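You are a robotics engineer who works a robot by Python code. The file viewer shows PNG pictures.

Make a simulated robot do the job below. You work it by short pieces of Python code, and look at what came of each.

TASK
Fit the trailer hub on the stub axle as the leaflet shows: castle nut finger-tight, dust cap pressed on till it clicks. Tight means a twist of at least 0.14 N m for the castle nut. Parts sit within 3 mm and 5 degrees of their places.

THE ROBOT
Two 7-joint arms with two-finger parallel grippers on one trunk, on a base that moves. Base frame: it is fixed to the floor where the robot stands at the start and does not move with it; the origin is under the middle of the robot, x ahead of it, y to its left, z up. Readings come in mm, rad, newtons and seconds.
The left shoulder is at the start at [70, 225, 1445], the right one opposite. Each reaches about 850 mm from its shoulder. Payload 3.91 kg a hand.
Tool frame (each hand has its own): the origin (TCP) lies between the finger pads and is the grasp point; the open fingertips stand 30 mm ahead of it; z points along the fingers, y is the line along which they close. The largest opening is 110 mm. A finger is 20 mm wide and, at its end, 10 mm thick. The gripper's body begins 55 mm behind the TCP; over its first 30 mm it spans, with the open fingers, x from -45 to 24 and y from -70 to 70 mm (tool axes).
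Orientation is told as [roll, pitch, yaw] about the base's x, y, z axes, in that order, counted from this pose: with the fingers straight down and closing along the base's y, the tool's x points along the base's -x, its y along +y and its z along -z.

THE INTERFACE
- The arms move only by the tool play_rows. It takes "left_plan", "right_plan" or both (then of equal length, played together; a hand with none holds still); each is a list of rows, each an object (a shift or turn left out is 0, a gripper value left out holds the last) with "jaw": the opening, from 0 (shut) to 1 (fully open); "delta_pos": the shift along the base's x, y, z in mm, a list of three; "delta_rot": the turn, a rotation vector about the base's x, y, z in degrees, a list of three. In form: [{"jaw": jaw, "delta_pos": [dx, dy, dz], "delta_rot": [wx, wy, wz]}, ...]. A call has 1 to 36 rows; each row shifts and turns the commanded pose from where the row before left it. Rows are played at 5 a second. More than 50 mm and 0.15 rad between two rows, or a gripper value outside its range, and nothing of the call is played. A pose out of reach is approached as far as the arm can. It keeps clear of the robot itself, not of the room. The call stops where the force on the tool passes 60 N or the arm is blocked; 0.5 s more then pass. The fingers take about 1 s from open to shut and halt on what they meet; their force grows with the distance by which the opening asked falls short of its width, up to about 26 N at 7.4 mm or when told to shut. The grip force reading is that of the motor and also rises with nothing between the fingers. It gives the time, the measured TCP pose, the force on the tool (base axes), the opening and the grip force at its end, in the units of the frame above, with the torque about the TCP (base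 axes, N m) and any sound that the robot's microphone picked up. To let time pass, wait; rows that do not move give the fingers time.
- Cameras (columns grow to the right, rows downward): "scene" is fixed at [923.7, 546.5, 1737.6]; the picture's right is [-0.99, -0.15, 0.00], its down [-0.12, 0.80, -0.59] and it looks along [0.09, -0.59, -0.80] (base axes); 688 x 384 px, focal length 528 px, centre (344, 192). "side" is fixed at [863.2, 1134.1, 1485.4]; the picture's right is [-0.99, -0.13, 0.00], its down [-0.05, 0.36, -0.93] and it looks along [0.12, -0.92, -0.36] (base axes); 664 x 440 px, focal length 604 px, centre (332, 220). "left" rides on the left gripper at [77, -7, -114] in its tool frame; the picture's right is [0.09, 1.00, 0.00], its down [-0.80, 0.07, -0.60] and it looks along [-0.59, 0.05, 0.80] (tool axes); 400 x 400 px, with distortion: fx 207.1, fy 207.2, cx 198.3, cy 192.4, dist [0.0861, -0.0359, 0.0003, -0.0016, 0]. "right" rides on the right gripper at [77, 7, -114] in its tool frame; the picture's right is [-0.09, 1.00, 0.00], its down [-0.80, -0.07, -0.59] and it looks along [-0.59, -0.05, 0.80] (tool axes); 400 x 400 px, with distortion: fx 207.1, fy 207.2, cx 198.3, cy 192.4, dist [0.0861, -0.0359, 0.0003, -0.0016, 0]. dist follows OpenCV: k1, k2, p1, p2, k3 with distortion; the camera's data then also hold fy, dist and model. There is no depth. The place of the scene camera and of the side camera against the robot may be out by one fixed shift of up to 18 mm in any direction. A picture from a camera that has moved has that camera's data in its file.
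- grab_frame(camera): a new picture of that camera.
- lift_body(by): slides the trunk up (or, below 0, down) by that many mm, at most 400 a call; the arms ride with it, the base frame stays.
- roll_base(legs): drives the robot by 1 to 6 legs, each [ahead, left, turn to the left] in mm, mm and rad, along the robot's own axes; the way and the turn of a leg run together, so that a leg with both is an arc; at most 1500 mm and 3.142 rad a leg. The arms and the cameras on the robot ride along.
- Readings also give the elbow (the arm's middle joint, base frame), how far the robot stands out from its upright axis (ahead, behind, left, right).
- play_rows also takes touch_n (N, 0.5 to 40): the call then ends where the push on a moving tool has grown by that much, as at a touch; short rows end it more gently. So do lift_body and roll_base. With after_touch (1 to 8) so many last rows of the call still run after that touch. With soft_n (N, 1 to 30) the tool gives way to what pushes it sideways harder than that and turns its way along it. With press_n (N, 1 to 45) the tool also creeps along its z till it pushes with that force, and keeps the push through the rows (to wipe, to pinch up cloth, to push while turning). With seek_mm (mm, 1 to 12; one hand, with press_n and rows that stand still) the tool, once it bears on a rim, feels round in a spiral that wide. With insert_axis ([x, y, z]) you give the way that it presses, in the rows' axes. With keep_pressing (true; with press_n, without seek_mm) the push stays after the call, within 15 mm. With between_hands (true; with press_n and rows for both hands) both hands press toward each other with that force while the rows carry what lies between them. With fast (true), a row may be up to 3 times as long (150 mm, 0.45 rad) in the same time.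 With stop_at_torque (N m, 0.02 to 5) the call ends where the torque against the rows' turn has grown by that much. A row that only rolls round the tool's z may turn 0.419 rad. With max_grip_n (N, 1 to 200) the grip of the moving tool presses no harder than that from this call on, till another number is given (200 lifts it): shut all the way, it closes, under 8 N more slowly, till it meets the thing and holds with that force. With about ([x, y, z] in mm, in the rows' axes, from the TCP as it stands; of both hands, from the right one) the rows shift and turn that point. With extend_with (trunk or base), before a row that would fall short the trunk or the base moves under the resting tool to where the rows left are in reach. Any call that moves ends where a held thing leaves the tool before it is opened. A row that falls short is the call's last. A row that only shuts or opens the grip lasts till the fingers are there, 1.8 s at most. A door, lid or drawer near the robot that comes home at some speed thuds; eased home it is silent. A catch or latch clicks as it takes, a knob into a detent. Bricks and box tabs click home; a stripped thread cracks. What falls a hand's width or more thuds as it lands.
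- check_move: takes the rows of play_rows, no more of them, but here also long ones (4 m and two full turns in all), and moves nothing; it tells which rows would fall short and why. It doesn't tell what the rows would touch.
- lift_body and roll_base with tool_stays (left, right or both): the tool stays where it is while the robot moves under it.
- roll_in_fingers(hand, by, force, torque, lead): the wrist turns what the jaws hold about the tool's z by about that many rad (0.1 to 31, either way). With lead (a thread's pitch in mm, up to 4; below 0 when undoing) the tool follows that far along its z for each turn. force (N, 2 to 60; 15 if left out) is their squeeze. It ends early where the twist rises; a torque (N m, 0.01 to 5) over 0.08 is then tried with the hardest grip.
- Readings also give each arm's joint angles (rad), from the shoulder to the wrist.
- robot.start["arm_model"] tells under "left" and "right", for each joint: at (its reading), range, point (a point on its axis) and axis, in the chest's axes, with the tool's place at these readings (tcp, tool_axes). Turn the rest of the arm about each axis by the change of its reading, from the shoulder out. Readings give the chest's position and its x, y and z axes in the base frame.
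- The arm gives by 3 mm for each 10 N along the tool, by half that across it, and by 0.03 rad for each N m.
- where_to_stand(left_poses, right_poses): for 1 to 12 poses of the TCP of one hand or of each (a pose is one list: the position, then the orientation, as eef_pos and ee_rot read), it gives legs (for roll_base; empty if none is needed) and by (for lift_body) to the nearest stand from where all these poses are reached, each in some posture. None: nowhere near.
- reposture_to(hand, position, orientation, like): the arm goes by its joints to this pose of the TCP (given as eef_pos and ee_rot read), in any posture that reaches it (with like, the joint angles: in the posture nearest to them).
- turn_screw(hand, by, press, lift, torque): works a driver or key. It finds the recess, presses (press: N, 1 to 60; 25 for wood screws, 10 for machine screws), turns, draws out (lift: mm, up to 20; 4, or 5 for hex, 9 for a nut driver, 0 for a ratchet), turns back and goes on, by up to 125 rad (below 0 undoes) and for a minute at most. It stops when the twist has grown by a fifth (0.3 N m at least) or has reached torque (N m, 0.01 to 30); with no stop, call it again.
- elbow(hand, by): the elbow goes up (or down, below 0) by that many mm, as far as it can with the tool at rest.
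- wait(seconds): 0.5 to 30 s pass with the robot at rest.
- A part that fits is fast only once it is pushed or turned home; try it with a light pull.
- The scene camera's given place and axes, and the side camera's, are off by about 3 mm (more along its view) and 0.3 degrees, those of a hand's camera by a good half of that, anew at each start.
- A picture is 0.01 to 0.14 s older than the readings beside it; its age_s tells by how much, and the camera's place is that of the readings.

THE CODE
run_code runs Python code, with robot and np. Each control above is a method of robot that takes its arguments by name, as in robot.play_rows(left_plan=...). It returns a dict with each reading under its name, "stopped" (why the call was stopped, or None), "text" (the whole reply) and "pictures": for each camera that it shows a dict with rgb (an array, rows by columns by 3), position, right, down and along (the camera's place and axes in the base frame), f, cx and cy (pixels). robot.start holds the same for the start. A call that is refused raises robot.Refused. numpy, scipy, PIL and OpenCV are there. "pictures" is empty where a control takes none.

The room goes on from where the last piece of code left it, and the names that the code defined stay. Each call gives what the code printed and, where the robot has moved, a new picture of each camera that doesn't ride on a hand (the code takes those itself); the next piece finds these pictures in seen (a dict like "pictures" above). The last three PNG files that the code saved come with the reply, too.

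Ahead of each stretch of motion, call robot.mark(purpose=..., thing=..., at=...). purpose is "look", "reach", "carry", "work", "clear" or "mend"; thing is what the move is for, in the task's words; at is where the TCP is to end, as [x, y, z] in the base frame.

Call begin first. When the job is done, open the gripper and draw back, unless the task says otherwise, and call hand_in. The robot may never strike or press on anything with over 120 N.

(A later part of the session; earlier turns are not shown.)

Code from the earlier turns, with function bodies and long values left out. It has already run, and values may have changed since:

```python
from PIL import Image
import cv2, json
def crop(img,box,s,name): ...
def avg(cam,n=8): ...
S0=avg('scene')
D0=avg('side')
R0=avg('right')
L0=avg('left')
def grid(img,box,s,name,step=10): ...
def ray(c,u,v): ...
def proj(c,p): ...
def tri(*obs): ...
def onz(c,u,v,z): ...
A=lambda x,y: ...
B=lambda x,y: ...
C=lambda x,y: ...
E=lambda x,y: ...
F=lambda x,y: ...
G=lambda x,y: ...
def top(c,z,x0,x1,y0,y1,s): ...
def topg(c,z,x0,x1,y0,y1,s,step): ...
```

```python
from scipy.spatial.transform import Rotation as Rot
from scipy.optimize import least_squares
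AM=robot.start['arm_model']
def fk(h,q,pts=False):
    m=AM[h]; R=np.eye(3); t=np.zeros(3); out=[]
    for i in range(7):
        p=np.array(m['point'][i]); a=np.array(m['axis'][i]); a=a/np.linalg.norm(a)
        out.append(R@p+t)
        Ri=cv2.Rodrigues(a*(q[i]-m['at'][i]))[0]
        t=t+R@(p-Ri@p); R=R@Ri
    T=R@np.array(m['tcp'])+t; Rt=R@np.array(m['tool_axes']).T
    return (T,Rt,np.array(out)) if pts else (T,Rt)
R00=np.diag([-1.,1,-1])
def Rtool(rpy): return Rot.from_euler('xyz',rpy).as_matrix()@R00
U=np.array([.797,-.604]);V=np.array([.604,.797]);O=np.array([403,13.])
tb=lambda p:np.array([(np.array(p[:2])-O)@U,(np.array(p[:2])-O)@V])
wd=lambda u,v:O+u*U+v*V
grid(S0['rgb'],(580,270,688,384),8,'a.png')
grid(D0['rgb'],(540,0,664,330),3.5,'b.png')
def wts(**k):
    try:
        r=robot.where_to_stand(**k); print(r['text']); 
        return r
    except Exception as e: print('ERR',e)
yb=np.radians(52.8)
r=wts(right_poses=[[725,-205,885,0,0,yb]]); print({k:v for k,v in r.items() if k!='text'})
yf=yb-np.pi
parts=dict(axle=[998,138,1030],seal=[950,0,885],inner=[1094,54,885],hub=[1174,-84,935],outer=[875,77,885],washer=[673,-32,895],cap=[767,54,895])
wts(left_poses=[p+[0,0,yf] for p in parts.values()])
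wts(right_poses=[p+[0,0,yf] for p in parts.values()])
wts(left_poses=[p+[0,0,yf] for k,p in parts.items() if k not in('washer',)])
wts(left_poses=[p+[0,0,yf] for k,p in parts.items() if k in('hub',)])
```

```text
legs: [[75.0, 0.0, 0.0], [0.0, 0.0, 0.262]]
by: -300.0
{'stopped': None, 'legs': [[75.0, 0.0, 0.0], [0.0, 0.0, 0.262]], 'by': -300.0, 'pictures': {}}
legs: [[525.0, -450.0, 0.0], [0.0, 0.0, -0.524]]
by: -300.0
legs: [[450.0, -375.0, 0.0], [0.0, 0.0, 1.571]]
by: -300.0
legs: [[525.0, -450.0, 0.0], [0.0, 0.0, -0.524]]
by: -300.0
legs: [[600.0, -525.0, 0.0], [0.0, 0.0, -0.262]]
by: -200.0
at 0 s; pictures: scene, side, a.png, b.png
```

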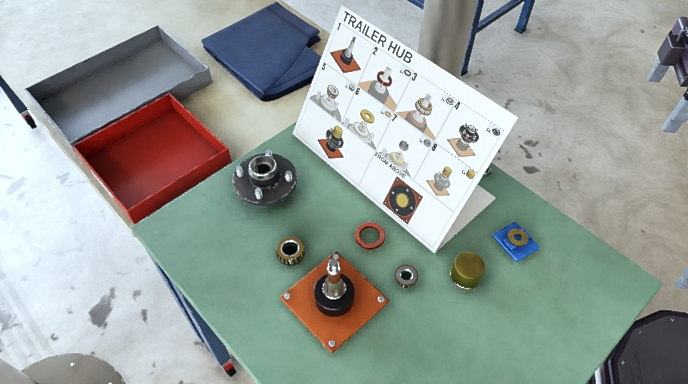

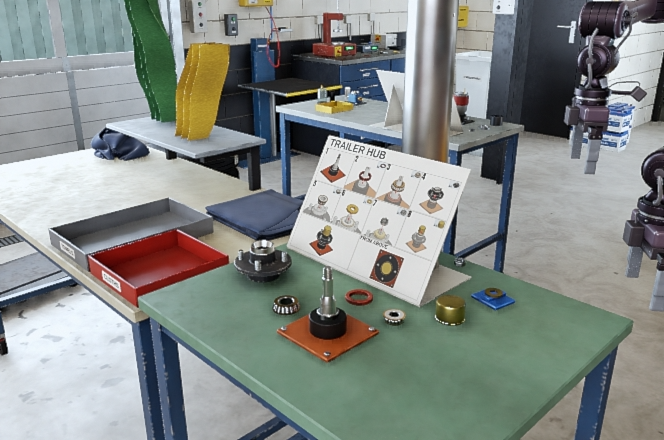

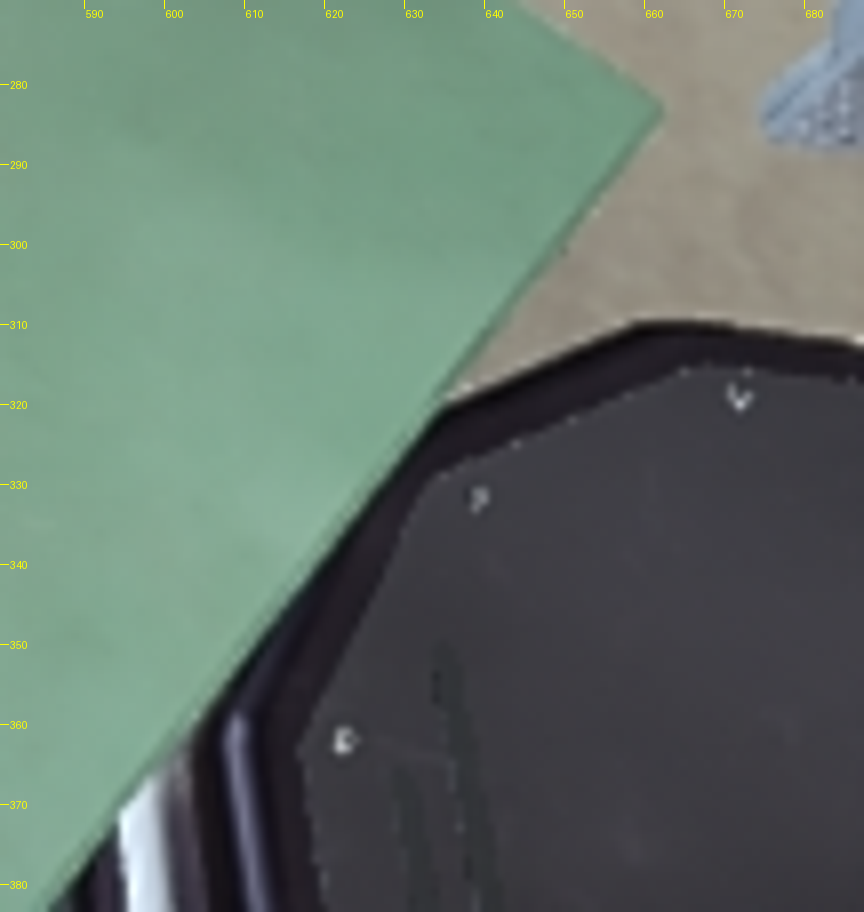

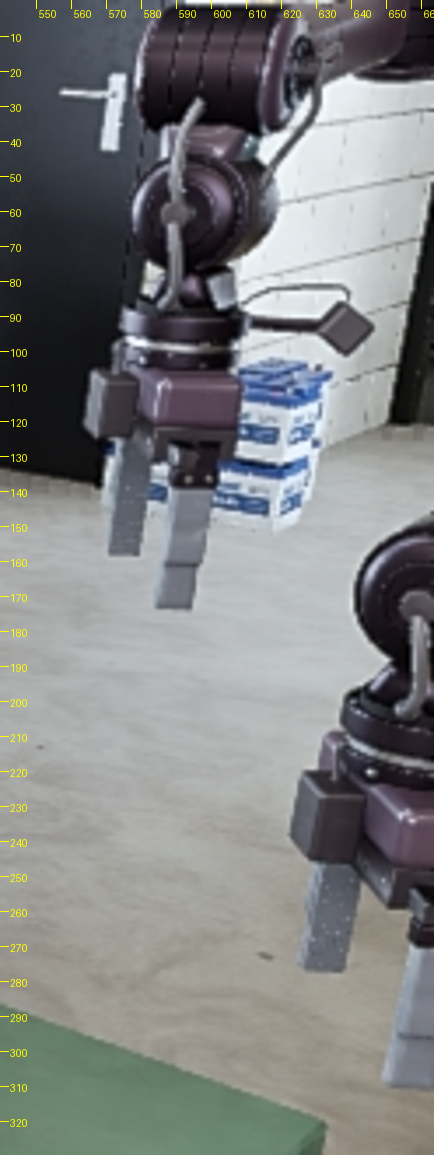

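```python
for z in (200,300):
    print([onz(S0,u,v,z)[:2] for u,v in((608,359),(634,321),(660,310),(688,312))])
print('corner L',tb([1411,44]), 'left cam table edge',[tb(onz(L0,u/2,v/2,854)) for u,v in ((139,95),(540,440))])
print('feet',[tb(onz(L0,u/2,v/2,0)) for u,v in ((340,90),(508,280))],[tb(onz(R0,(u-800)/2,v/2,0)) for u,v in ((1282,62),(1134,310))],tb(onz(S0,230,372,0)))
def chestR(hd): return Rot.from_euler('z',hd).as_matrix()
def ik(h,base,zc,p,R,q0,w=.0):
    Rc=chestR(base[2]); pl=Rc.T@(np.array(p)-np.array([base[0],base[1],zc]))-np.array([5,0,0]); Rl=Rc.T@R
    lo,hi=np.array(AM[h]['range']).T
    def f(q):
        T,Rt=fk(h,q); m=np.minimum(q-lo,hi-q)
        return np.r_[T-pl,300*cv2.Rodrigues(Rt@Rl.T)[0].ravel(),10*np.maximum(0,.5-m),.5*(q-q0)]
    s=least_squares(f,np.clip(q0,lo+.01,hi-.01),bounds=(lo,hi),max_nfev=40)
    q=s.x; el=Rc@fk(h,q,True)[2][3]+np.array([base[0],base[1],zc])
    return q,np.linalg.norm(s.fun[:6]),np.minimum(q-lo,hi-q).min(),el
aU=np.arctan2(U[1],U[0])
qL=np.array([.6,.3,0,1.2,0,-1.6,0.]); 
np.set_printoptions(precision=2)
for (u,v,th,zc) in ((230,940,-150,1250),(230,940,-150,1180),(260,930,-170,1250)):
    base=[*wd(u,v),aU+np.radians(th)]; print(u,v,th,zc,base)
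    for k,p in list(parts.items())+[('axlelow',[998,138,915]),('axlehigh',[998,138,1110])]:
        q,e,m,el=ik('left',base,zc,p,Rtool([0,0,yf]),qL); print('  ',k,q,round(e,1),round(m,2),el.round())
```

```text
[array([235.2, -89. ]), array([ 139.2, -222.3]), array([  53. , -271.7]), array([ -31.6, -277.8])]
[array([280. , -47.7]), array([ 190.2, -172.3]), array([ 109.6, -218.5]), array([  30.5, -224.1])]
corner L [784.7 633.5] left cam table edge [array([-3.7,  4.9]), array([  5.2, 368.8])]
feet [array([ 4.3, 32.1]), array([ 27.3, 643.1])] [array([ 3.6, 29.8]), array([752.1,  18.5])] [747.9 621.6]
230 940 -150 1250 [np.float64(1154.07), np.float64(623.2600000000001), np.float64(-3.266494945118737)]
   axle [-0.03 -0.3   1.48  2.51 -0.   -2.01 -0.43] 85.4 0.0 [1077.  476.  958.]
   seal [ 0.02  0.2   1.44  1.75  0.   -1.95 -0.39] 0.2 0.06 [1042.  330.  960.]
   inner [ 0.04  0.    1.85  1.99 -0.12 -1.98 -0.69] 0.2 0.03 [1051.  388.  950.]
   hub [-0.2   0.49  1.98  1.46 -0.   -1.98 -0.88] 0.2 0.03 [1100.  244. 1000.]
   outer [-0.    0.07  1.17  1.91  0.06 -1.97 -0.18] 0.2 0.03 [1048.  371.  952.]
   washer [ 0.71  0.68  0.56  0.67  1.01 -1.64 -0.82] 0.1 0.37 [ 878.  231. 1090.]
   cap [ 0.17  0.28  0.98  1.62  0.01 -1.94  0.03] 0.2 0.06 [990. 318. 972.]
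   axlelow [-0.03 -0.27  1.47  2.3   0.   -2.01 -0.44] 10.1 0.0 [1076.  467.  956.]
   axlehigh [-0.02 -0.2   1.48  2.51 -0.   -2.01 -0.43] 144.9 0.0 [1070.  446.  952.]
230 940 -150 1180 [np.float64(1154.07), np.float64(623.2600000000001), np.float64(-3.266494945118737)]
   axle [-0.02 -0.21  1.48  2.51 -0.   -2.01 -0.43] 137.3 0.0 [1071.  450.  883.]
   seal [ 0.03  0.24  1.44  1.85 -0.   -2.01 -0.39] 32.3 0.0 [1039.  320.  893.]
   inner [-0.   -0.    1.8   2.11 -0.   -2.01 -0.75] 40.5 0.0 [1064.  388.  880.]
   hub [-0.24  0.55  2.    1.49 -0.   -2.01 -0.88] 36.3 0.0 [1105.  227.  943.]
   outer [ 0.02  0.07  1.19  2.03 -0.   -2.01 -0.15] 39.0 0.0 [1041.  370.  883.]
   washer [ 0.55  0.66  0.78  1.05  0.02 -1.88  0.05] 0.1 0.12 [907. 230. 993.]
   cap [ 0.2   0.32  0.98  1.7  -0.   -2.01  0.04] 29.6 0.0 [980. 308. 909.]
   axlelow [-0.03 -0.31  1.48  2.45  0.   -2.01 -0.43] 55.6 0.0 [1077.  477.  888.]
   axlehigh [-0.01 -0.09  1.48  2.51 -0.   -2.01 -0.43] 197.6 0.0 [1063.  414.  880.]
260 930 -170 1250 [np.float64(1171.94), np.float64(597.1700000000001), np.float64(-3.6155607955176032)]
   axle [ 0.12 -0.24  2.03  2.49 -0.01 -2.01 -0.62] 87.2 0.0 [1012.  486.  956.]
   seal [-0.08  0.22  1.92  1.71  0.   -1.94 -0.52] 0.2 0.07 [1000.  337.  963.]
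   inner [-0.14  0.01  2.17  1.88  0.27 -1.98 -1.02] 0.2 0.03 [1048.  386.  955.]
   hub [-0.6   0.39  2.25  1.22  0.68 -1.96 -1.46] 0.2 0.05 [1097.  238. 1031.]
   outer [-0.    0.05  1.69  1.92 -0.02 -1.97 -0.28] 0.2 0.03 [997. 392. 952.]
   washer [ 0.19  0.82  1.11  0.84  0.99 -1.74 -0.85] 0.2 0.26 [ 865.  240. 1065.]
   cap [ 0.02  0.28  1.47  1.67  0.01 -1.96 -0.08] 0.2 0.05 [956. 338. 968.]
   axlelow [ 0.1  -0.2   2.03  2.26 -0.02 -2.01 -0.61] 11.8 0.0 [1010.  473.  953.]
   axlehigh [ 0.08 -0.16  2.02  2.51 -0.   -2.01 -0.62] 143.4 0.0 [1012.  460.  952.]
at 0 s; pictures: none, as the robot has not moved
```

```python
qLo=np.array([1.4,.7,1.7,1.4,1.2,-0.3,-2.]); 
print(fk('left',np.array([1.56,.672,1.679,1.66,1.456,0.019,-2.559])))
for (u,v,th,zc) in ((230,940,-150,1320),(230,940,-150,1400),(200,950,-140,1320)):
    base=[*wd(u,v),aU+np.radians(th)]; print(u,v,th,zc,base)
    for k,p in list(parts.items())+[('axlelow',[998,138,915]),('axlehigh',[998,138,1110])]:
        q,e,m,el=ik('left',base,zc,p,Rtool([0,0,yf]),qLo); print('  ',k,q,round(e,1),round(m,2),el.round())
```

```text
(array([  98.06,  644.14, -297.96]), array([[-0.23, -0.97, -0.03],
       [-0.97,  0.23, -0.02],
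       [ 0.02,  0.03, -1.  ]]))
230 940 -150 1320 [np.float64(1154.07), np.float64(623.2600000000001), np.float64(-3.266494945118737)]
   axle [ 1.53  0.3   1.69  2.24  1.47 -0.07 -3.  ] 28.7 0.0 [ 770.  336. 1307.]
   seal [ 1.37  0.71  2.11  1.47  1.15 -0.11 -2.73] 0.1 0.27 [ 828.  226. 1268.]
   inner [ 0.9   0.68  2.19  1.67  1.47 -0.52 -3.  ] 3.8 0.0 [ 871.  229. 1172.]
   hub [ 0.83  1.32  2.47  1.09  1.33 -0.06 -3.  ] 0.7 0.0 [ 991.  120. 1268.]
   outer [ 1.49  0.41  2.12  1.68  1.06 -0.12 -2.6 ] 0.1 0.4 [ 781.  305. 1290.]
   washer [ 1.3   0.88  2.57  0.4   1.01  0.62 -2.08] 5.0 0.0 [ 862.  192. 1257.]
   cap [ 1.55  0.43  2.13  1.36  1.02  0.1  -2.35] 0.0 0.43 [ 782.  300. 1306.]
   axlelow [ 1.4   0.42  2.08  2.08  1.25 -0.35 -3.  ] 0.6 0.0 [ 785.  304. 1265.]
   axlehigh [ 1.78  0.25  1.42  2.27  1.47  0.26 -3.  ] 41.2 0.0 [ 774.  349. 1383.]
230 940 -150 1400 [np.float64(1154.07), np.float64(623.2600000000001), np.float64(-3.266494945118737)]
   axle [ 1.3   0.33  1.93  2.13  1.47 -0.35 -3.  ] 5.2 0.0 [ 784.  325. 1321.]
   seal [ 0.98  0.63  2.21  1.22  1.15 -0.35 -2.45] 0.1 0.31 [ 852.  243. 1261.]
   inner [ 0.58  0.47  2.22  1.44  1.38 -0.82 -2.65] 0.3 0.09 [ 910.  275. 1177.]
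   hub [-0.12  0.55  1.88  0.98  0.97 -1.52 -1.75] 0.0 0.49 [1075.  231. 1157.]
   outer [ 1.16  0.35  2.17  1.44  1.08 -0.32 -2.35] 0.0 0.39 [ 801.  320. 1280.]
   washer [ 1.04  0.83  2.57  0.28  0.97  0.41 -1.95] 29.8 0.0 [ 875.  200. 1288.]
   cap [ 1.22  0.42  2.13  1.09  1.06 -0.1  -2.1 ] 0.0 0.4 [ 799.  301. 1300.]
   axlelow [ 1.09  0.3   2.22  1.86  1.22 -0.57 -2.73] 0.3 0.24 [ 806.  335. 1260.]
   axlehigh [ 1.53  0.3   1.69  2.24  1.47 -0.07 -3.  ] 28.7 0.0 [ 770.  336. 1387.]
200 950 -140 1320 [np.float64(1136.1999999999998), np.float64(649.3500000000001), np.float64(-3.091962019919304)]
   axle [ 1.56  0.14  1.68  2.19  1.47 -0.05 -3.  ] 14.4 0.0 [ 792.  344. 1317.]
   seal [ 1.42  0.56  2.09  1.4   1.12 -0.05 -2.68] 0.1 0.32 [ 851.  235. 1276.]
   inner [ 1.13  0.59  2.08  1.66  1.35 -0.38 -3.  ] 0.5 0.0 [ 880.  228. 1211.]
   hub [ 1.16  1.17  2.14  1.03  1.33 -0.04 -2.94] 0.3 0.06 [1008.  134. 1270.]
   outer [ 1.51  0.26  2.11  1.6   1.04 -0.07 -2.56] 0.0 0.42 [ 804.  312. 1294.]
   washer [ 1.33  0.72  2.57  0.35  0.96  0.66 -2.1 ] 19.9 0.0 [ 886.  204. 1254.]
   cap [ 1.53  0.3   2.13  1.24  1.03  0.14 -2.28] 0.0 0.43 [ 807.  302. 1300.]
   axlelow [ 1.5   0.27  2.07  2.04  1.16 -0.26 -2.96] 0.3 0.04 [ 805.  311. 1293.]
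   axlehigh [ 1.79  0.1   1.47  2.23  1.47  0.25 -3.  ] 25.4 0.0 [ 797.  357. 1389.]
at 0 s; pictures: none, as the robot has not moved
```

```python
def rect(c,pts,name):
    H=cv2.getPerspectiveTransform(np.float32(pts)-.5,np.float32([[0,0],[1600,0],[1600,1150],[0,1150]]))
    Image.fromarray(cv2.warpPerspective(c['rgb'],H,(1600,1150),flags=cv2.INTER_LANCZOS4)).save(name)
rect(S0,[(342,5),(518,117),(434.5,253),(293,134)],'a.png')
qR=np.array([1.5,.6,-2.1,1.5,-1.1,0,1.5])
for (u,v,th,zc) in ((310,915,-50,1300),(310,915,-50,1250)):
    base=[*wd(u,v),aU+np.radians(th)]; print(u,v,th,zc,base)
    for k,p in list(parts.items())+[('axlelow',[998,138,915]),('axlehigh',[998,138,1110]),('hubhigh',[1174,-84,1050])]:
        q,e,m,el=ik('right',base,zc,p,Rtool([0,0,aU+np.radians(-30)]),qR); print('  ',k,q,round(e,1),round(m,2),tb(el).round(),el[2].round())
    for q0 in (qL,qLo):
        q,e,m,el=ik('left',base,zc,[998,138,1030],Rtool([0,0,aU+np.radians(-100)]),q0); print('  L',q,round(e,1),round(m,2),tb(el).round(),el[2].round())
        q,e,m,el=ik('left',[*wd(-210,-280),aU],zc,[720,-218,885],Rtool([0,0,aU+np.radians(45)]),q0); print('  Lnut',q,round(e,1),round(m,2),tb(el).round(),el[2].round())
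print(tb(onz(*G(213,545),868)),onz(*G(213,545),868), tb(onz(*G(468,445),854)),tb(onz(*G(325,665),854)))
```

```text
310 915 -50 1300 [np.float64(1202.73), np.float64(555.015), np.float64(-1.5211656931244075)]
   axle [ 2.09  0.89 -2.22  2.1  -1.21  0.16  2.36] 0.1 0.26 [126. 440.] 1390.0
   seal [ 1.56  0.66 -2.11  1.29 -1.04  0.14  1.89] 0.0 0.42 [209. 423.] 1289.0
   inner [ 1.58  0.43 -2.11  1.49 -1.04  0.05  2.29] 0.0 0.43 [276. 437.] 1294.0
   hub [ 1.53 -0.18 -2.37  0.48 -1.09  0.66  2.07] 0.9 0.19 [419. 542.] 1275.0
   outer [ 1.58  1.01 -2.1   1.59 -1.05 -0.    1.8 ] 0.0 0.42 [104. 431.] 1292.0
   washer [ 1.39  0.61 -2.44  0.35 -0.93  0.81  1.31] 1.0 0.12 [214. 429.] 1241.0
   cap [ 1.58  1.08 -2.1   1.32 -1.07  0.13  1.49] 0.0 0.4 [ 83. 437.] 1293.0
   axlelow [ 1.68  0.87 -2.14  1.94 -1.09 -0.1   2.25] 0.0 0.37 [146. 423.] 1312.0
   axlehigh [ 2.37  0.86 -2.28  2.13 -1.26  0.39  2.37] 0.1 0.2 [112. 465.] 1442.0
   hubhigh [ 1.81 -0.12 -2.34  0.71 -1.19  0.76  2.1 ] 0.5 0.22 [404. 530.] 1358.0
  L [ 0.56 -0.4  -1.05  1.38  0.65 -2.01 -0.39] 41.8 0.0 [520. 809.] 1078.0
  Lnut [ 0.67  0.03 -0.05  0.93  0.98 -1.64 -0.17] 0.1 0.37 [ 58. -47.] 1079.0
  L [ 1.4  -0.4   2.57  0.03  1.47  0.72 -2.17] 208.4 0.0 [618. 733.] 1236.0
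  Lnut [ 1.52 -0.22  2.17  0.9   1.04  0.33 -1.57] 0.2 0.18 [ 150. -103.] 1275.0
310 915 -50 1250 [np.float64(1202.73), np.float64(555.015), np.float64(-1.5211656931244075)]
   axle [ 2.27  0.87 -2.26  2.13 -1.24  0.3   2.37] 0.1 0.22 [117. 454.] 1373.0
   seal [ 1.7   0.69 -2.15  1.38 -1.1   0.19  1.93] 0.0 0.36 [199. 422.] 1272.0
   inner [ 1.72  0.45 -2.14  1.59 -1.07  0.13  2.35] 0.0 0.4 [269. 437.] 1283.0
   hub [ 1.65 -0.14 -2.3   0.59 -1.17  0.65  2.06] 0.5 0.26 [412. 531.] 1261.0
   outer [ 1.74  1.05 -2.14  1.67 -1.14  0.04  1.83] 0.1 0.33 [ 92. 435.] 1268.0
   washer [ 1.52  0.67 -2.34  0.42 -1.13  0.69  1.15] 0.6 0.23 [201. 423.] 1225.0
   cap [ 1.74  1.13 -2.14  1.4  -1.17  0.14  1.5 ] 0.1 0.29 [ 70. 442.] 1265.0
   axlelow [ 1.85  0.88 -2.18  2.02 -1.15 -0.    2.31] 0.1 0.32 [137. 428.] 1297.0
   axlehigh [ 2.52  0.82 -2.29  2.11 -1.31  0.54  2.35] 0.1 0.16 [106. 483.] 1418.0
   hubhigh [ 1.93 -0.13 -2.42  0.75 -1.18  0.88  2.13] 0.6 0.15 [401. 539.] 1341.0
  L [ 0.56 -0.4  -1.01  1.46  0.54 -2.01 -0.3 ] 60.8 0.0 [522. 807.] 1029.0
  Lnut [ 0.58  0.07  0.05  1.22  0.13 -1.81  0.57] 0.1 0.2 [ 35. -31.] 1011.0
  L [ 1.47 -0.4   2.57  0.03  1.47  0.69 -2.16] 220.5 0.0 [621. 729.] 1207.0
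  Lnut [ 1.66 -0.25  2.21  1.03  1.06  0.38 -1.63] 0.2 0.15 [ 149. -114.] 1266.0
[386.51  20.05] [ 723.15 -204.46  868.  ] [331.73  65.13] [416.88  76.04]
at 0 s; pictures: a.png
```

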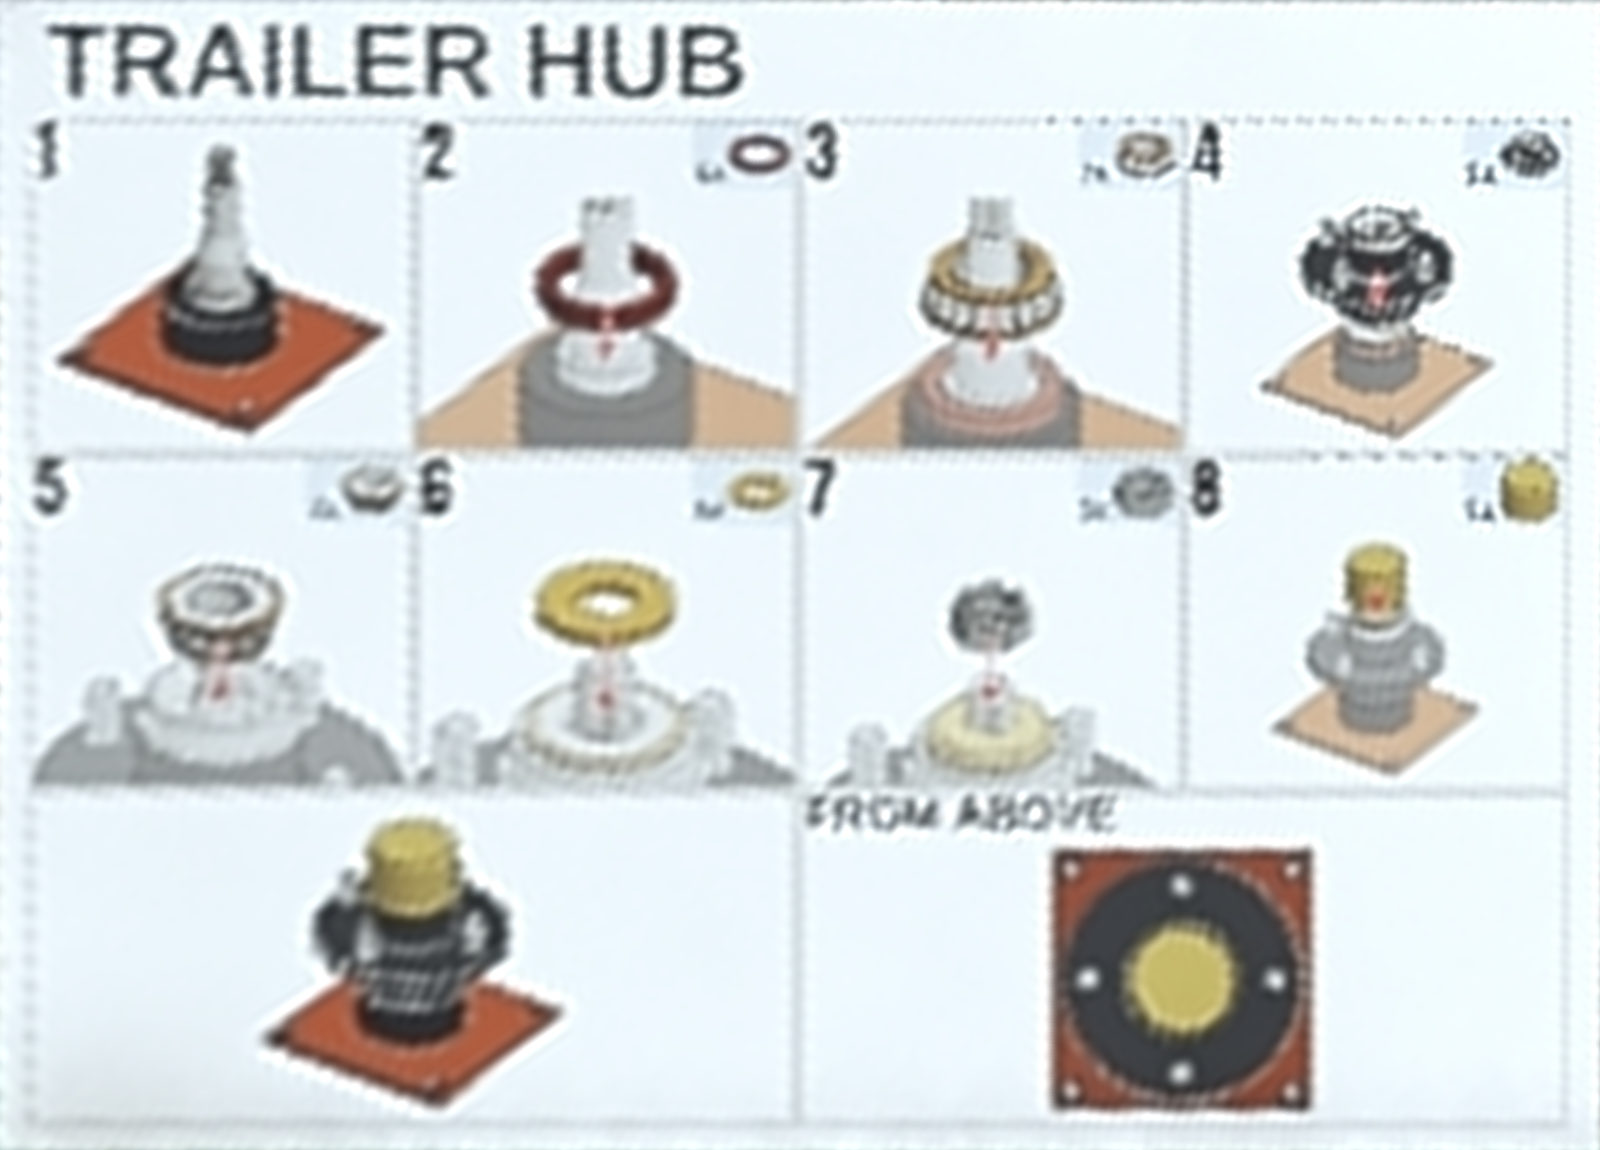

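```python
last=dict(robot.start)
def upd(r,show=True,hands=('left','right')):
    global last
    last={**last,**r}
    if show:
        print('t',r.get('time'),'stopped:',r['stopped'],'base',r.get('robot x, y, heading'),'chest z',r['chest position'][2])
        for h in hands: print(' ',h,*[f"{k}={np.round(r[h+'_'+k],3).tolist()}" for k in('eef_pos','ee_rot','force','torque','opening','grip_force','joint angles','elbow')])
        known=set(robot.start)
        ex={k:v for k,v in r.items() if k not in known}
        if ex: print('  extra',ex)
    return r
def pos(h): return np.array(last[h+'_eef_pos'],float)
def rot(h): return Rtool(last[h+'_ee_rot'])
def rows_to(h,pts,yaw=None,jaw=None,vmax=36,blend=40,rspan=(0,1),jspan=(0,1),p0=None,R0_=None,Rt=None,acc=12):
    p0=pos(h) if p0 is None else np.array(p0,float); Ra=rot(h) if R0_ is None else R0_
    W=[p0]+[np.array(p,float) for p in pts]; path=[W[0]]
    for i in range(1,len(W)-1):
        a,b,c=W[i-1],W[i],W[i+1]; la,lc=np.linalg.norm(b-a),np.linalg.norm(c-b)
        bl=blend[i-1] if hasattr(blend,'__len__') else blend
        s=b+(a-b)/la*min(bl,la*(1 if i==1 else .5)); e=b+(c-b)/lc*min(bl,lc*(1 if i==len(W)-2 else .5))
        path+=[(1-t)**2*s+2*t*(1-t)*b+t*t*e for t in np.linspace(0,1,15)]
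    path=np.array(path+[W[-1]]); s=np.r_[0,np.cumsum(np.linalg.norm(np.diff(path,axis=0),axis=1))]; L=s[-1]
    Rb=Rt if Rt is not None else (Ra if yaw is None else Rtool([0,0,yaw]))
    w=Rot.from_matrix(Rb@Ra.T).as_rotvec()
    for n in range(1,80):
        k=np.arange(n); v=np.minimum(np.minimum(k+.6,n-k-.4)*acc,vmax)
        if v.sum()<L: continue
        f=np.r_[0,np.cumsum(v)]/v.sum(); g=np.clip((f-rspan[0])/(rspan[1]-rspan[0]),0,1)
        if np.diff(g).max()*np.linalg.norm(w)<=.14: break
    Q=np.stack([np.interp(f*L,s,path[:,j]) for j in range(3)],1)
    rows=[dict(delta_pos=(Q[i+1]-Q[i]).tolist(),delta_rot=np.degrees(w*(g[i+1]-g[i])).tolist()) for i in range(n)]
    if jaw is not None:
        i0=int(np.argmax(f[1:]>=jspan[0]))
        rows[i0]['jaw']=float(jaw)/110
    return rows
def play(h,rows,**k): return upd(robot.play_rows(**{h+'_plan':rows},**k),hands=(h,))
def chk(h,rows): r=robot.check_move(**{h+'_plan':rows}); print(len(rows),'rows:',r['text']); return r
FR={}
def snap(h,name,n=6):
    c=avg(h,n)
    if h in('left','right'): c['tcp']=pos(h); c['R']=rot(h); c['open']=last[h+'_opening']
    FR[name]=c; return c
def show(c,name='a.png',s=3,box=None,step=20):
    grid(c['rgb'],box or (0,0,c['rgb'].shape[1],c['rgb'].shape[0]),s,name,step)
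def leg(a,b):
    d=np.array(b[:2])-np.array(a[:2]); th=b[2]-a[2]; m=a[2]+th/2
    k=1 if abs(th)<1e-6 else (th/2)/np.sin(th/2)
    return [float(k*(d[0]*np.cos(m)+d[1]*np.sin(m))),float(k*(-d[0]*np.sin(m)+d[1]*np.cos(m))),float(th)]
b1=[*wd(-215,-275),aU]; print(b1,leg([0,0,0],b1))
robot.mark(purpose='reach',thing='castle nut',at=[723,-205,887])
upd(robot.roll_base(legs=[leg([0,0,0.003],b1)]))
c=snap('left','L1'); show(c); show(snap('right','R1'),'b.png',2)
```

```text
[np.float64(65.54499999999999), np.float64(-76.31500000000003), np.float64(-0.6485010671272426)] [87.97681665029393, -52.368516688892704, -0.6485010671272426]
t 2.7 stopped: None base [63.9, -77.5, -0.649] chest z 1444.2
  left eef_pos=[523.2, -226.4, 1014.0] ee_rot=[0.003, 0.001, -0.649] force=[0.8, 0.1, -0.7] torque=[-0.05, 0.0, -0.01] opening=110.2 grip_force=0.0 joint angles=[0.066, -0.162, 0.073, 1.71, -0.721, -1.827, 0.641] elbow=[259.4, -0.9, 1153.5]
  right eef_pos=[354.6, -511.1, 1140.6] ee_rot=[0.002, 0.003, -0.648] force=[-0.5, 0.4, -0.5] torque=[0.03, 0.01, 0.01] opening=109.9 grip_force=0.0 joint angles=[1.56, 0.672, -1.679, 1.658, -1.456, -0.019, 2.557] elbow=[79.2, -583.6, 1440.0]
at 3 s; pictures: scene, side, a.png, b.png
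```

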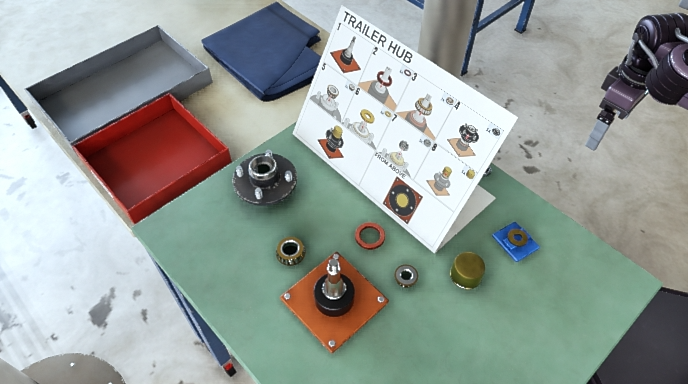

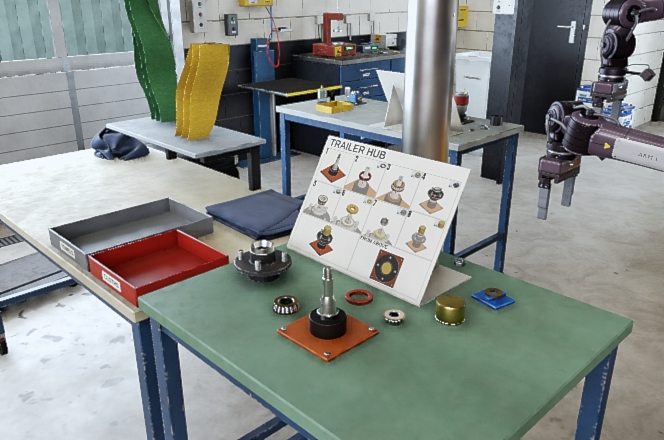

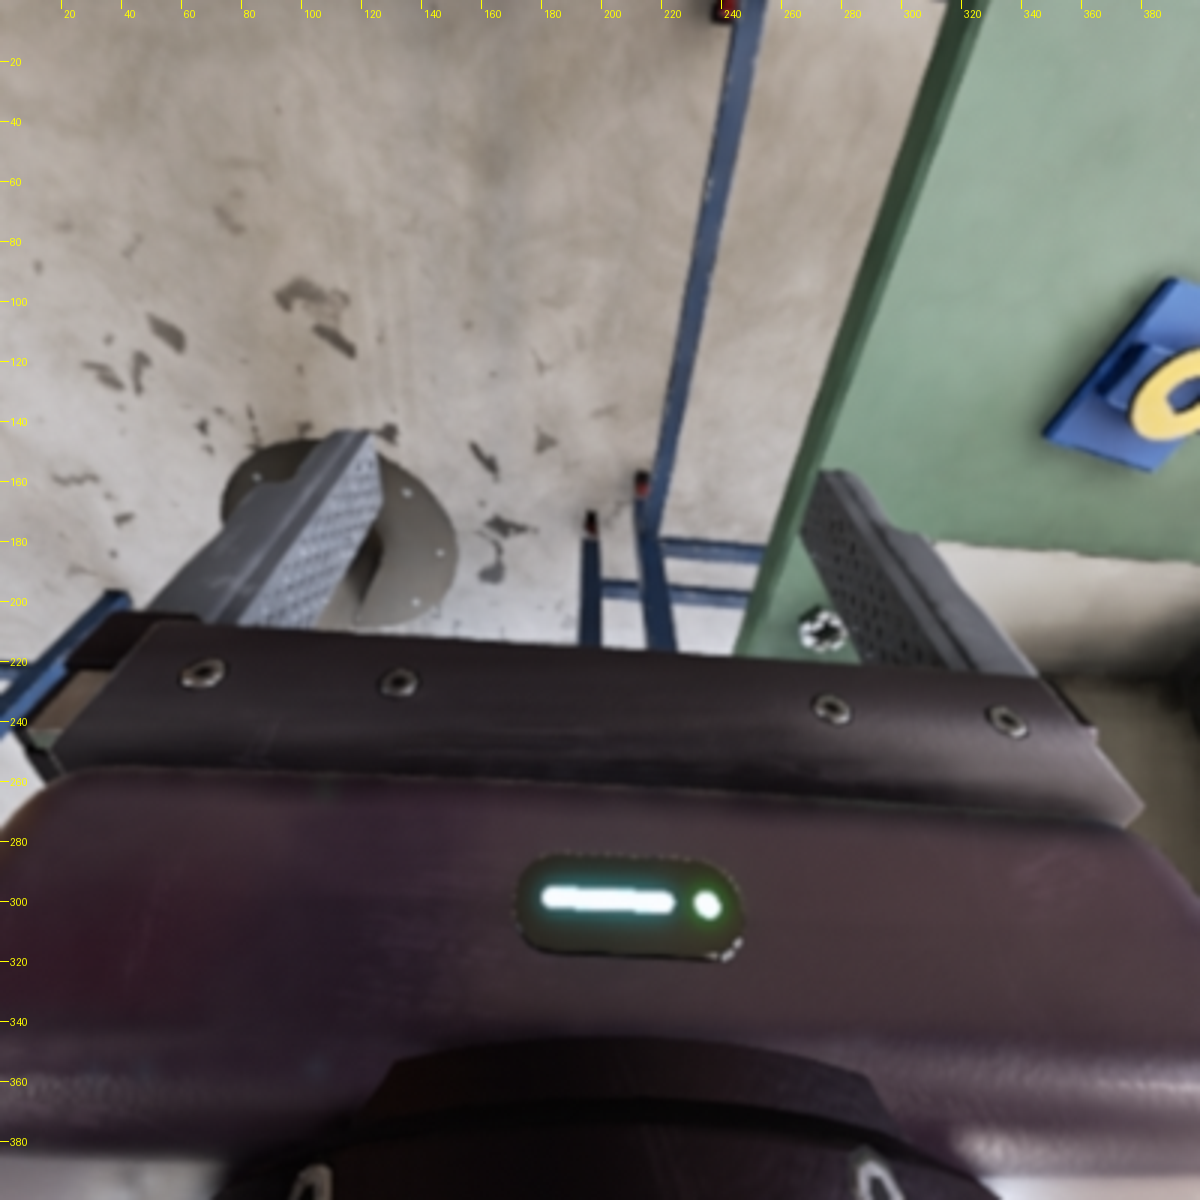

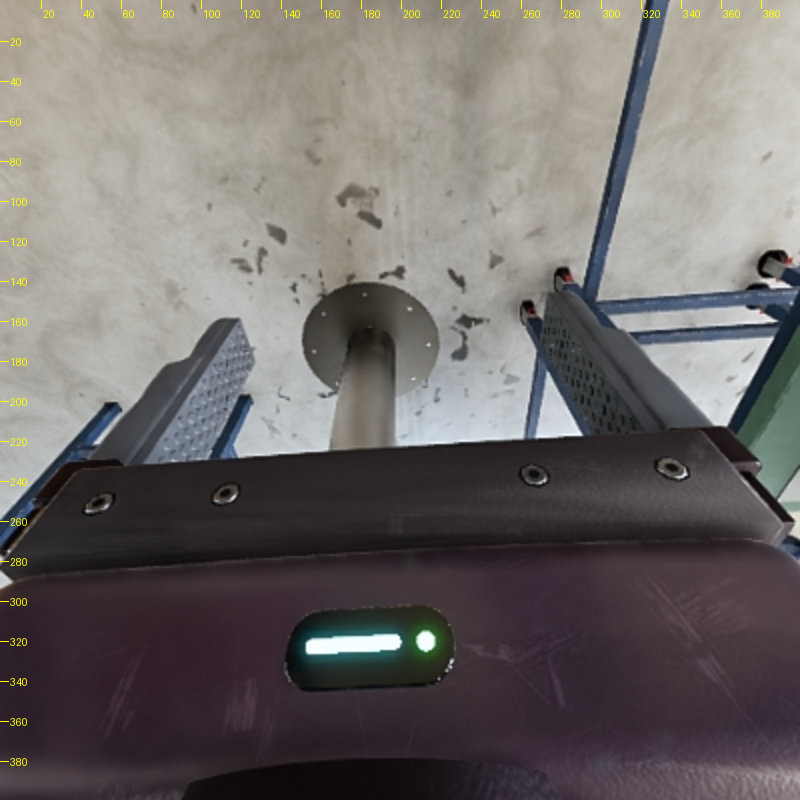

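```python
print(tri(G(213,545),(FR['L1'],824/3,632/3)))
print(tri(G(692,322),(FR['L1'],1045/3,435/3)),tri(G(829,458),(FR['L1'],1153/3,471/3)))
rw=rows_to('left',[[*wd(380,-30),1010],[*wd(385,10),950]],yaw=aU+np.radians(75),jaw=50,rspan=(0,.85))
chk('left',rw)
```

```text
(array([ 726.9 , -202.2 ,  861.81]), [3.0, 3.0])
(array([664.13, -80.24, 865.31]), [2.4, 2.4]) (array([708.65, -43.39, 865.01]), [2.4, 2.4])
14 rows: every row is in reach
at 3 s; pictures: scene, side
```

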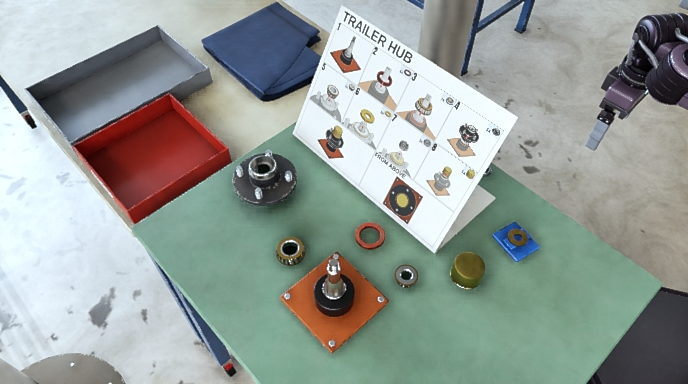

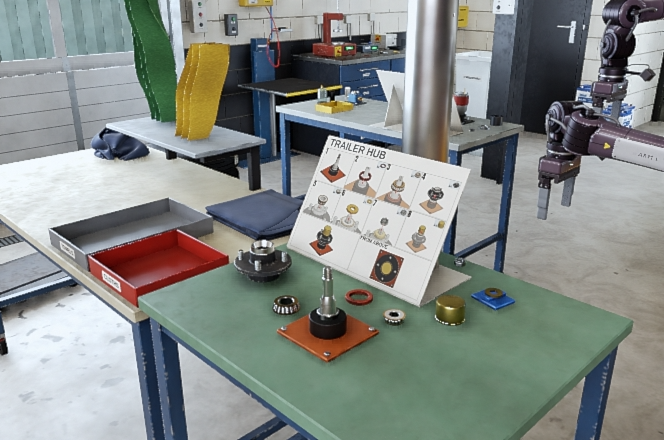

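```python
play('left',rw)
snap('left','L2')
upd(robot.lift_body(by=-130,tool_stays='both'))
c=snap('left','L3'); show(c)
```

```text
t 6.4 stopped: None base [63.9, -77.6, -0.649] chest z 1444.0
  left eef_pos=[716.5, -208.7, 948.9] ee_rot=[-0.004, -0.003, 0.661] force=[0.0, 0.9, 0.2] torque=[0.0, 0.03, -0.01] opening=49.7 grip_force=0.1 joint angles=[0.531, 0.072, 0.106, 0.939, -0.086, -1.464, 1.267] elbow=[407.4, -22.1, 1199.2]
  extra {"left joints allow a turn about the tool's z of": [6.283, -4.189]}
t 8.9 stopped: None base [63.9, -77.6, -0.649] chest z 1317.2
  left eef_pos=[714.6, -208.8, 950.6] ee_rot=[-0.006, -0.001, 0.659] force=[0.6, 0.2, 0.0] torque=[-0.03, 0.01, 0.02] opening=49.7 grip_force=0.1 joint angles=[0.546, 0.049, 0.145, 1.283, -0.131, -1.822, 1.286] elbow=[404.4, -27.9, 1071.9]
  right eef_pos=[355.3, -510.2, 1141.7] ee_rot=[0.0, 0.001, -0.648] force=[0.3, 0.4, -0.1] torque=[-0.01, -0.03, 0.01] opening=109.9 grip_force=0.1 joint angles=[2.033, 0.639, -1.899, 1.73, -1.47, 0.353, 2.62] elbow=[67.9, -567.6, 1424.8]
at 9 s; pictures: scene, side, a.png
```

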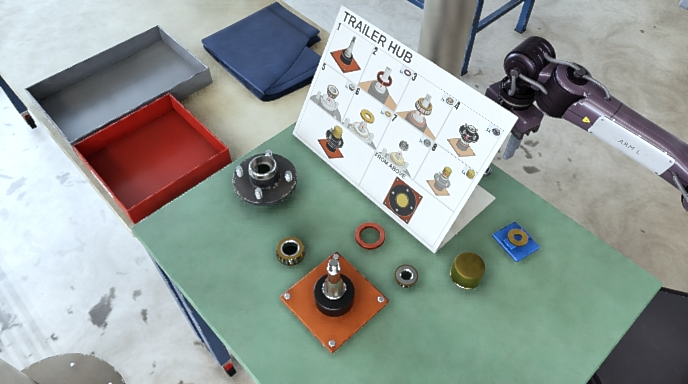

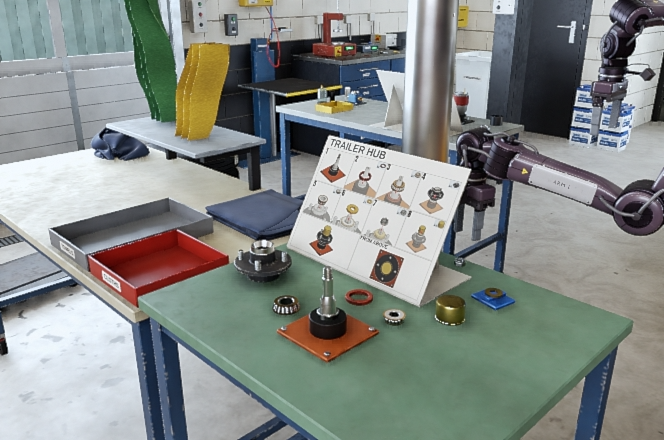

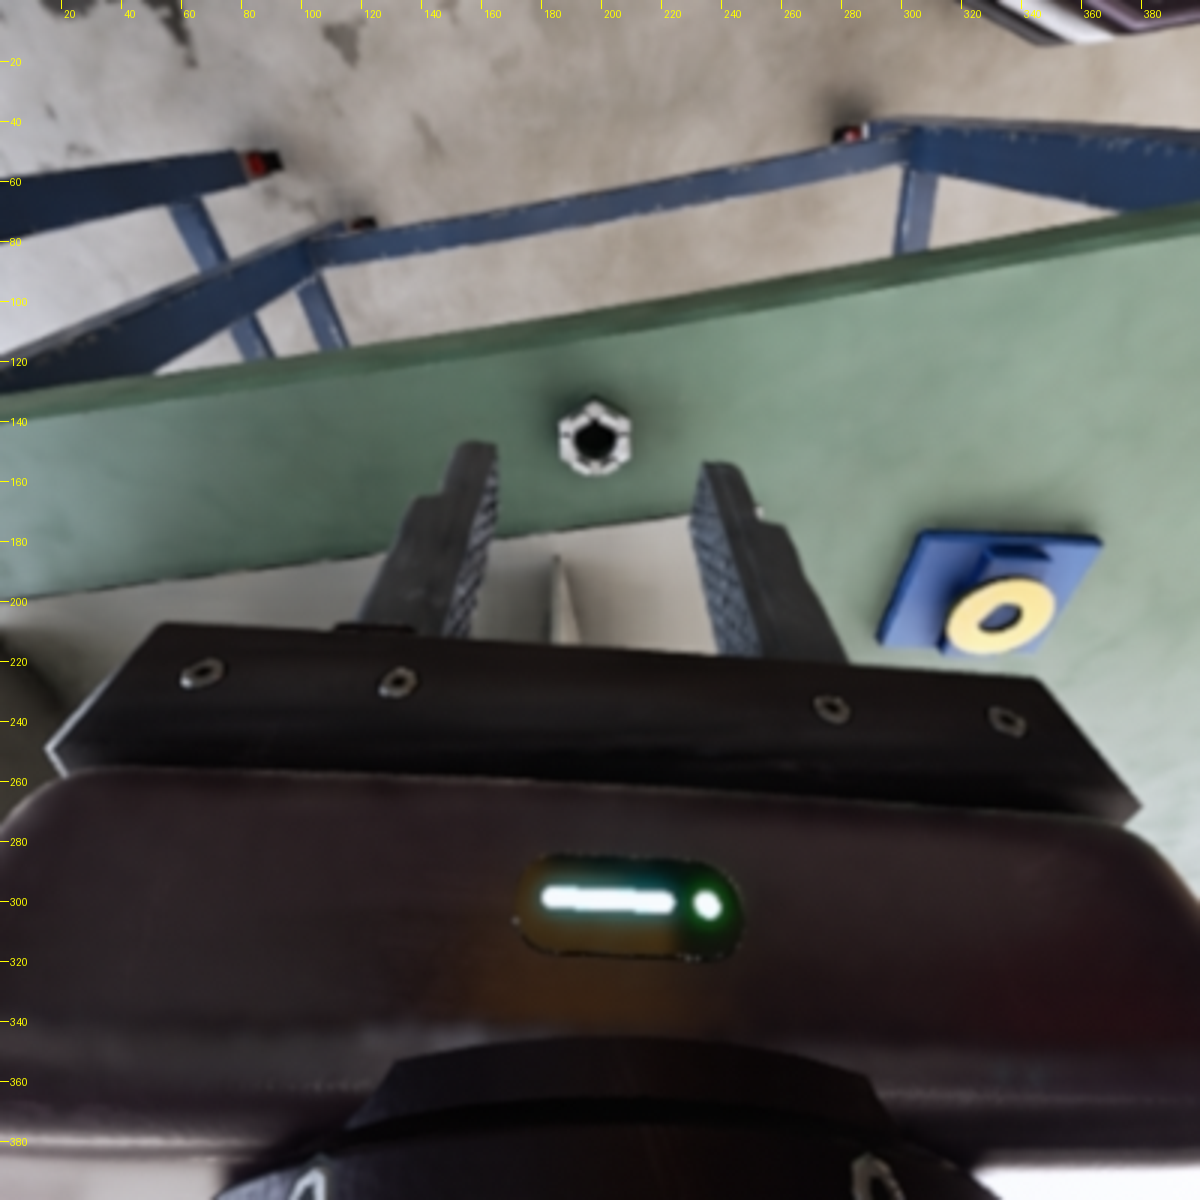

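```python
from PIL import ImageDraw
def ov(c,box,s,name,curves=(),pts=(),gamma=1.0,ret=False):
    a=(255*(c['rgb']/255.)**gamma).astype(np.uint8)
    im=Image.fromarray(a).crop(box); im=im.resize((int(im.width*s),int(im.height*s)),Image.BICUBIC); d=ImageDraw.Draw(im)
    cols=[(255,0,0),(0,255,255),(255,255,0),(255,0,255),(0,255,0)]
    for i,cv in enumerate(curves):
        uv=(proj(c,np.array(cv))-box[:2])*s
        for p in uv: d.ellipse([p[0]-1,p[1]-1,p[0]+1,p[1]+1],fill=cols[i%5])
    for p in pts:
        x,y=(proj(c,np.array(p))[0]-box[:2])*s; d.line([x-6,y,x+6,y],fill=(255,0,0)); d.line([x,y-6,x,y+6],fill=(255,0,0))
    if ret: return im
    im.save(name)
def circ(p,r,n=48): t=np.linspace(0,2*np.pi,n,endpoint=False); return np.array(p)+np.stack([r*np.cos(t),r*np.sin(t),0*t],1)
def fing(c):
    o=c['open']/2; L=[]
    for sy in(-1,1):
        L+=[[x,sy*o,30] for x in np.linspace(-10,10,9)]+[[sx*10,sy*o,z] for sx in(-1,1) for z in np.arange(-20,30,5)]+[[10,sy*(o+k),30] for k in (2.5,5,7.5,10)]
    return np.array(L)@c['R'].T+c['tcp']
for c,h in((L0,'left'),(R0,'right')):
    c['tcp']=np.array(robot.start[h+'_eef_pos']); c['R']=Rtool(robot.start[h+'_ee_rot']); c['open']=110
for c in (L0,FR['L1'],FR['L2'],FR['L3'],R0,FR['R1']):
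    print(c['R'].T@(c['position']-c['tcp']),np.round(c['R'].T@c['along'],4).tolist(),np.round(c['R'].T@c['right'],4).tolist())
c=FR['L3']; ov(c,(135,120,265,200),10,'a.png',[fing(c)])
c=FR['L1']; ov(c,(90,130,310,210),6,'b.png',[fing(c)])
c=R0; ov(c,(90,130,310,210),6,'c.png',[fing(c)])
print(tri(G(213,545),(FR['L1'],824/3,632/3),(FR['L3'],595/3,440/3)),tri((FR['L1'],824/3,632/3),(FR['L3'],595/3,440/3)))
print(tri((FR['L1'],1045/3,435/3),(FR['L3'],921/3,537/3)),tri((FR['L1'],1153/3,471/3),(FR['L3'],882/3,645/3)),tri((FR['L1'],1175/3,278/3),(FR['L3'],1102/3,542/3)))
```

```text
[  76.14   -6.78 -114.17] [-0.5937, 0.0545, 0.8029] [0.0882, 0.9961, -0.0024]
[  77.1    -5.72 -113.34] [-0.5918, 0.0523, 0.8044] [0.0891, 0.996, 0.0008]
[  76.58   -5.87 -114.61] [-0.5912, 0.0522, 0.8048] [0.0889, 0.996, 0.0005]
[  75.66   -7.39 -114.43] [-0.5917, 0.0554, 0.8042] [0.091, 0.9958, -0.0018]
[  76.64    3.67 -113.08] [-0.5937, -0.0508, 0.803] [-0.0889, 0.996, -0.0027]
[  75.79    6.95 -112.96] [-0.5922, -0.0532, 0.804] [-0.0883, 0.9961, 0.0008]
(array([ 723.86, -201.44,  865.74]), [3.3, 2.7, 1.2]) (array([ 725.82, -199.26,  861.67]), [0.1, 0.1])
(array([670.87, -74.41, 853.81]), [0.3, 0.3]) (array([711.77, -39.22, 858.7 ]), [0.2, 0.2]) (array([626.04, -23.13, 855.36]), [0.3, 0.3])
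at 9 s; pictures: a.png, b.png, c.png
```

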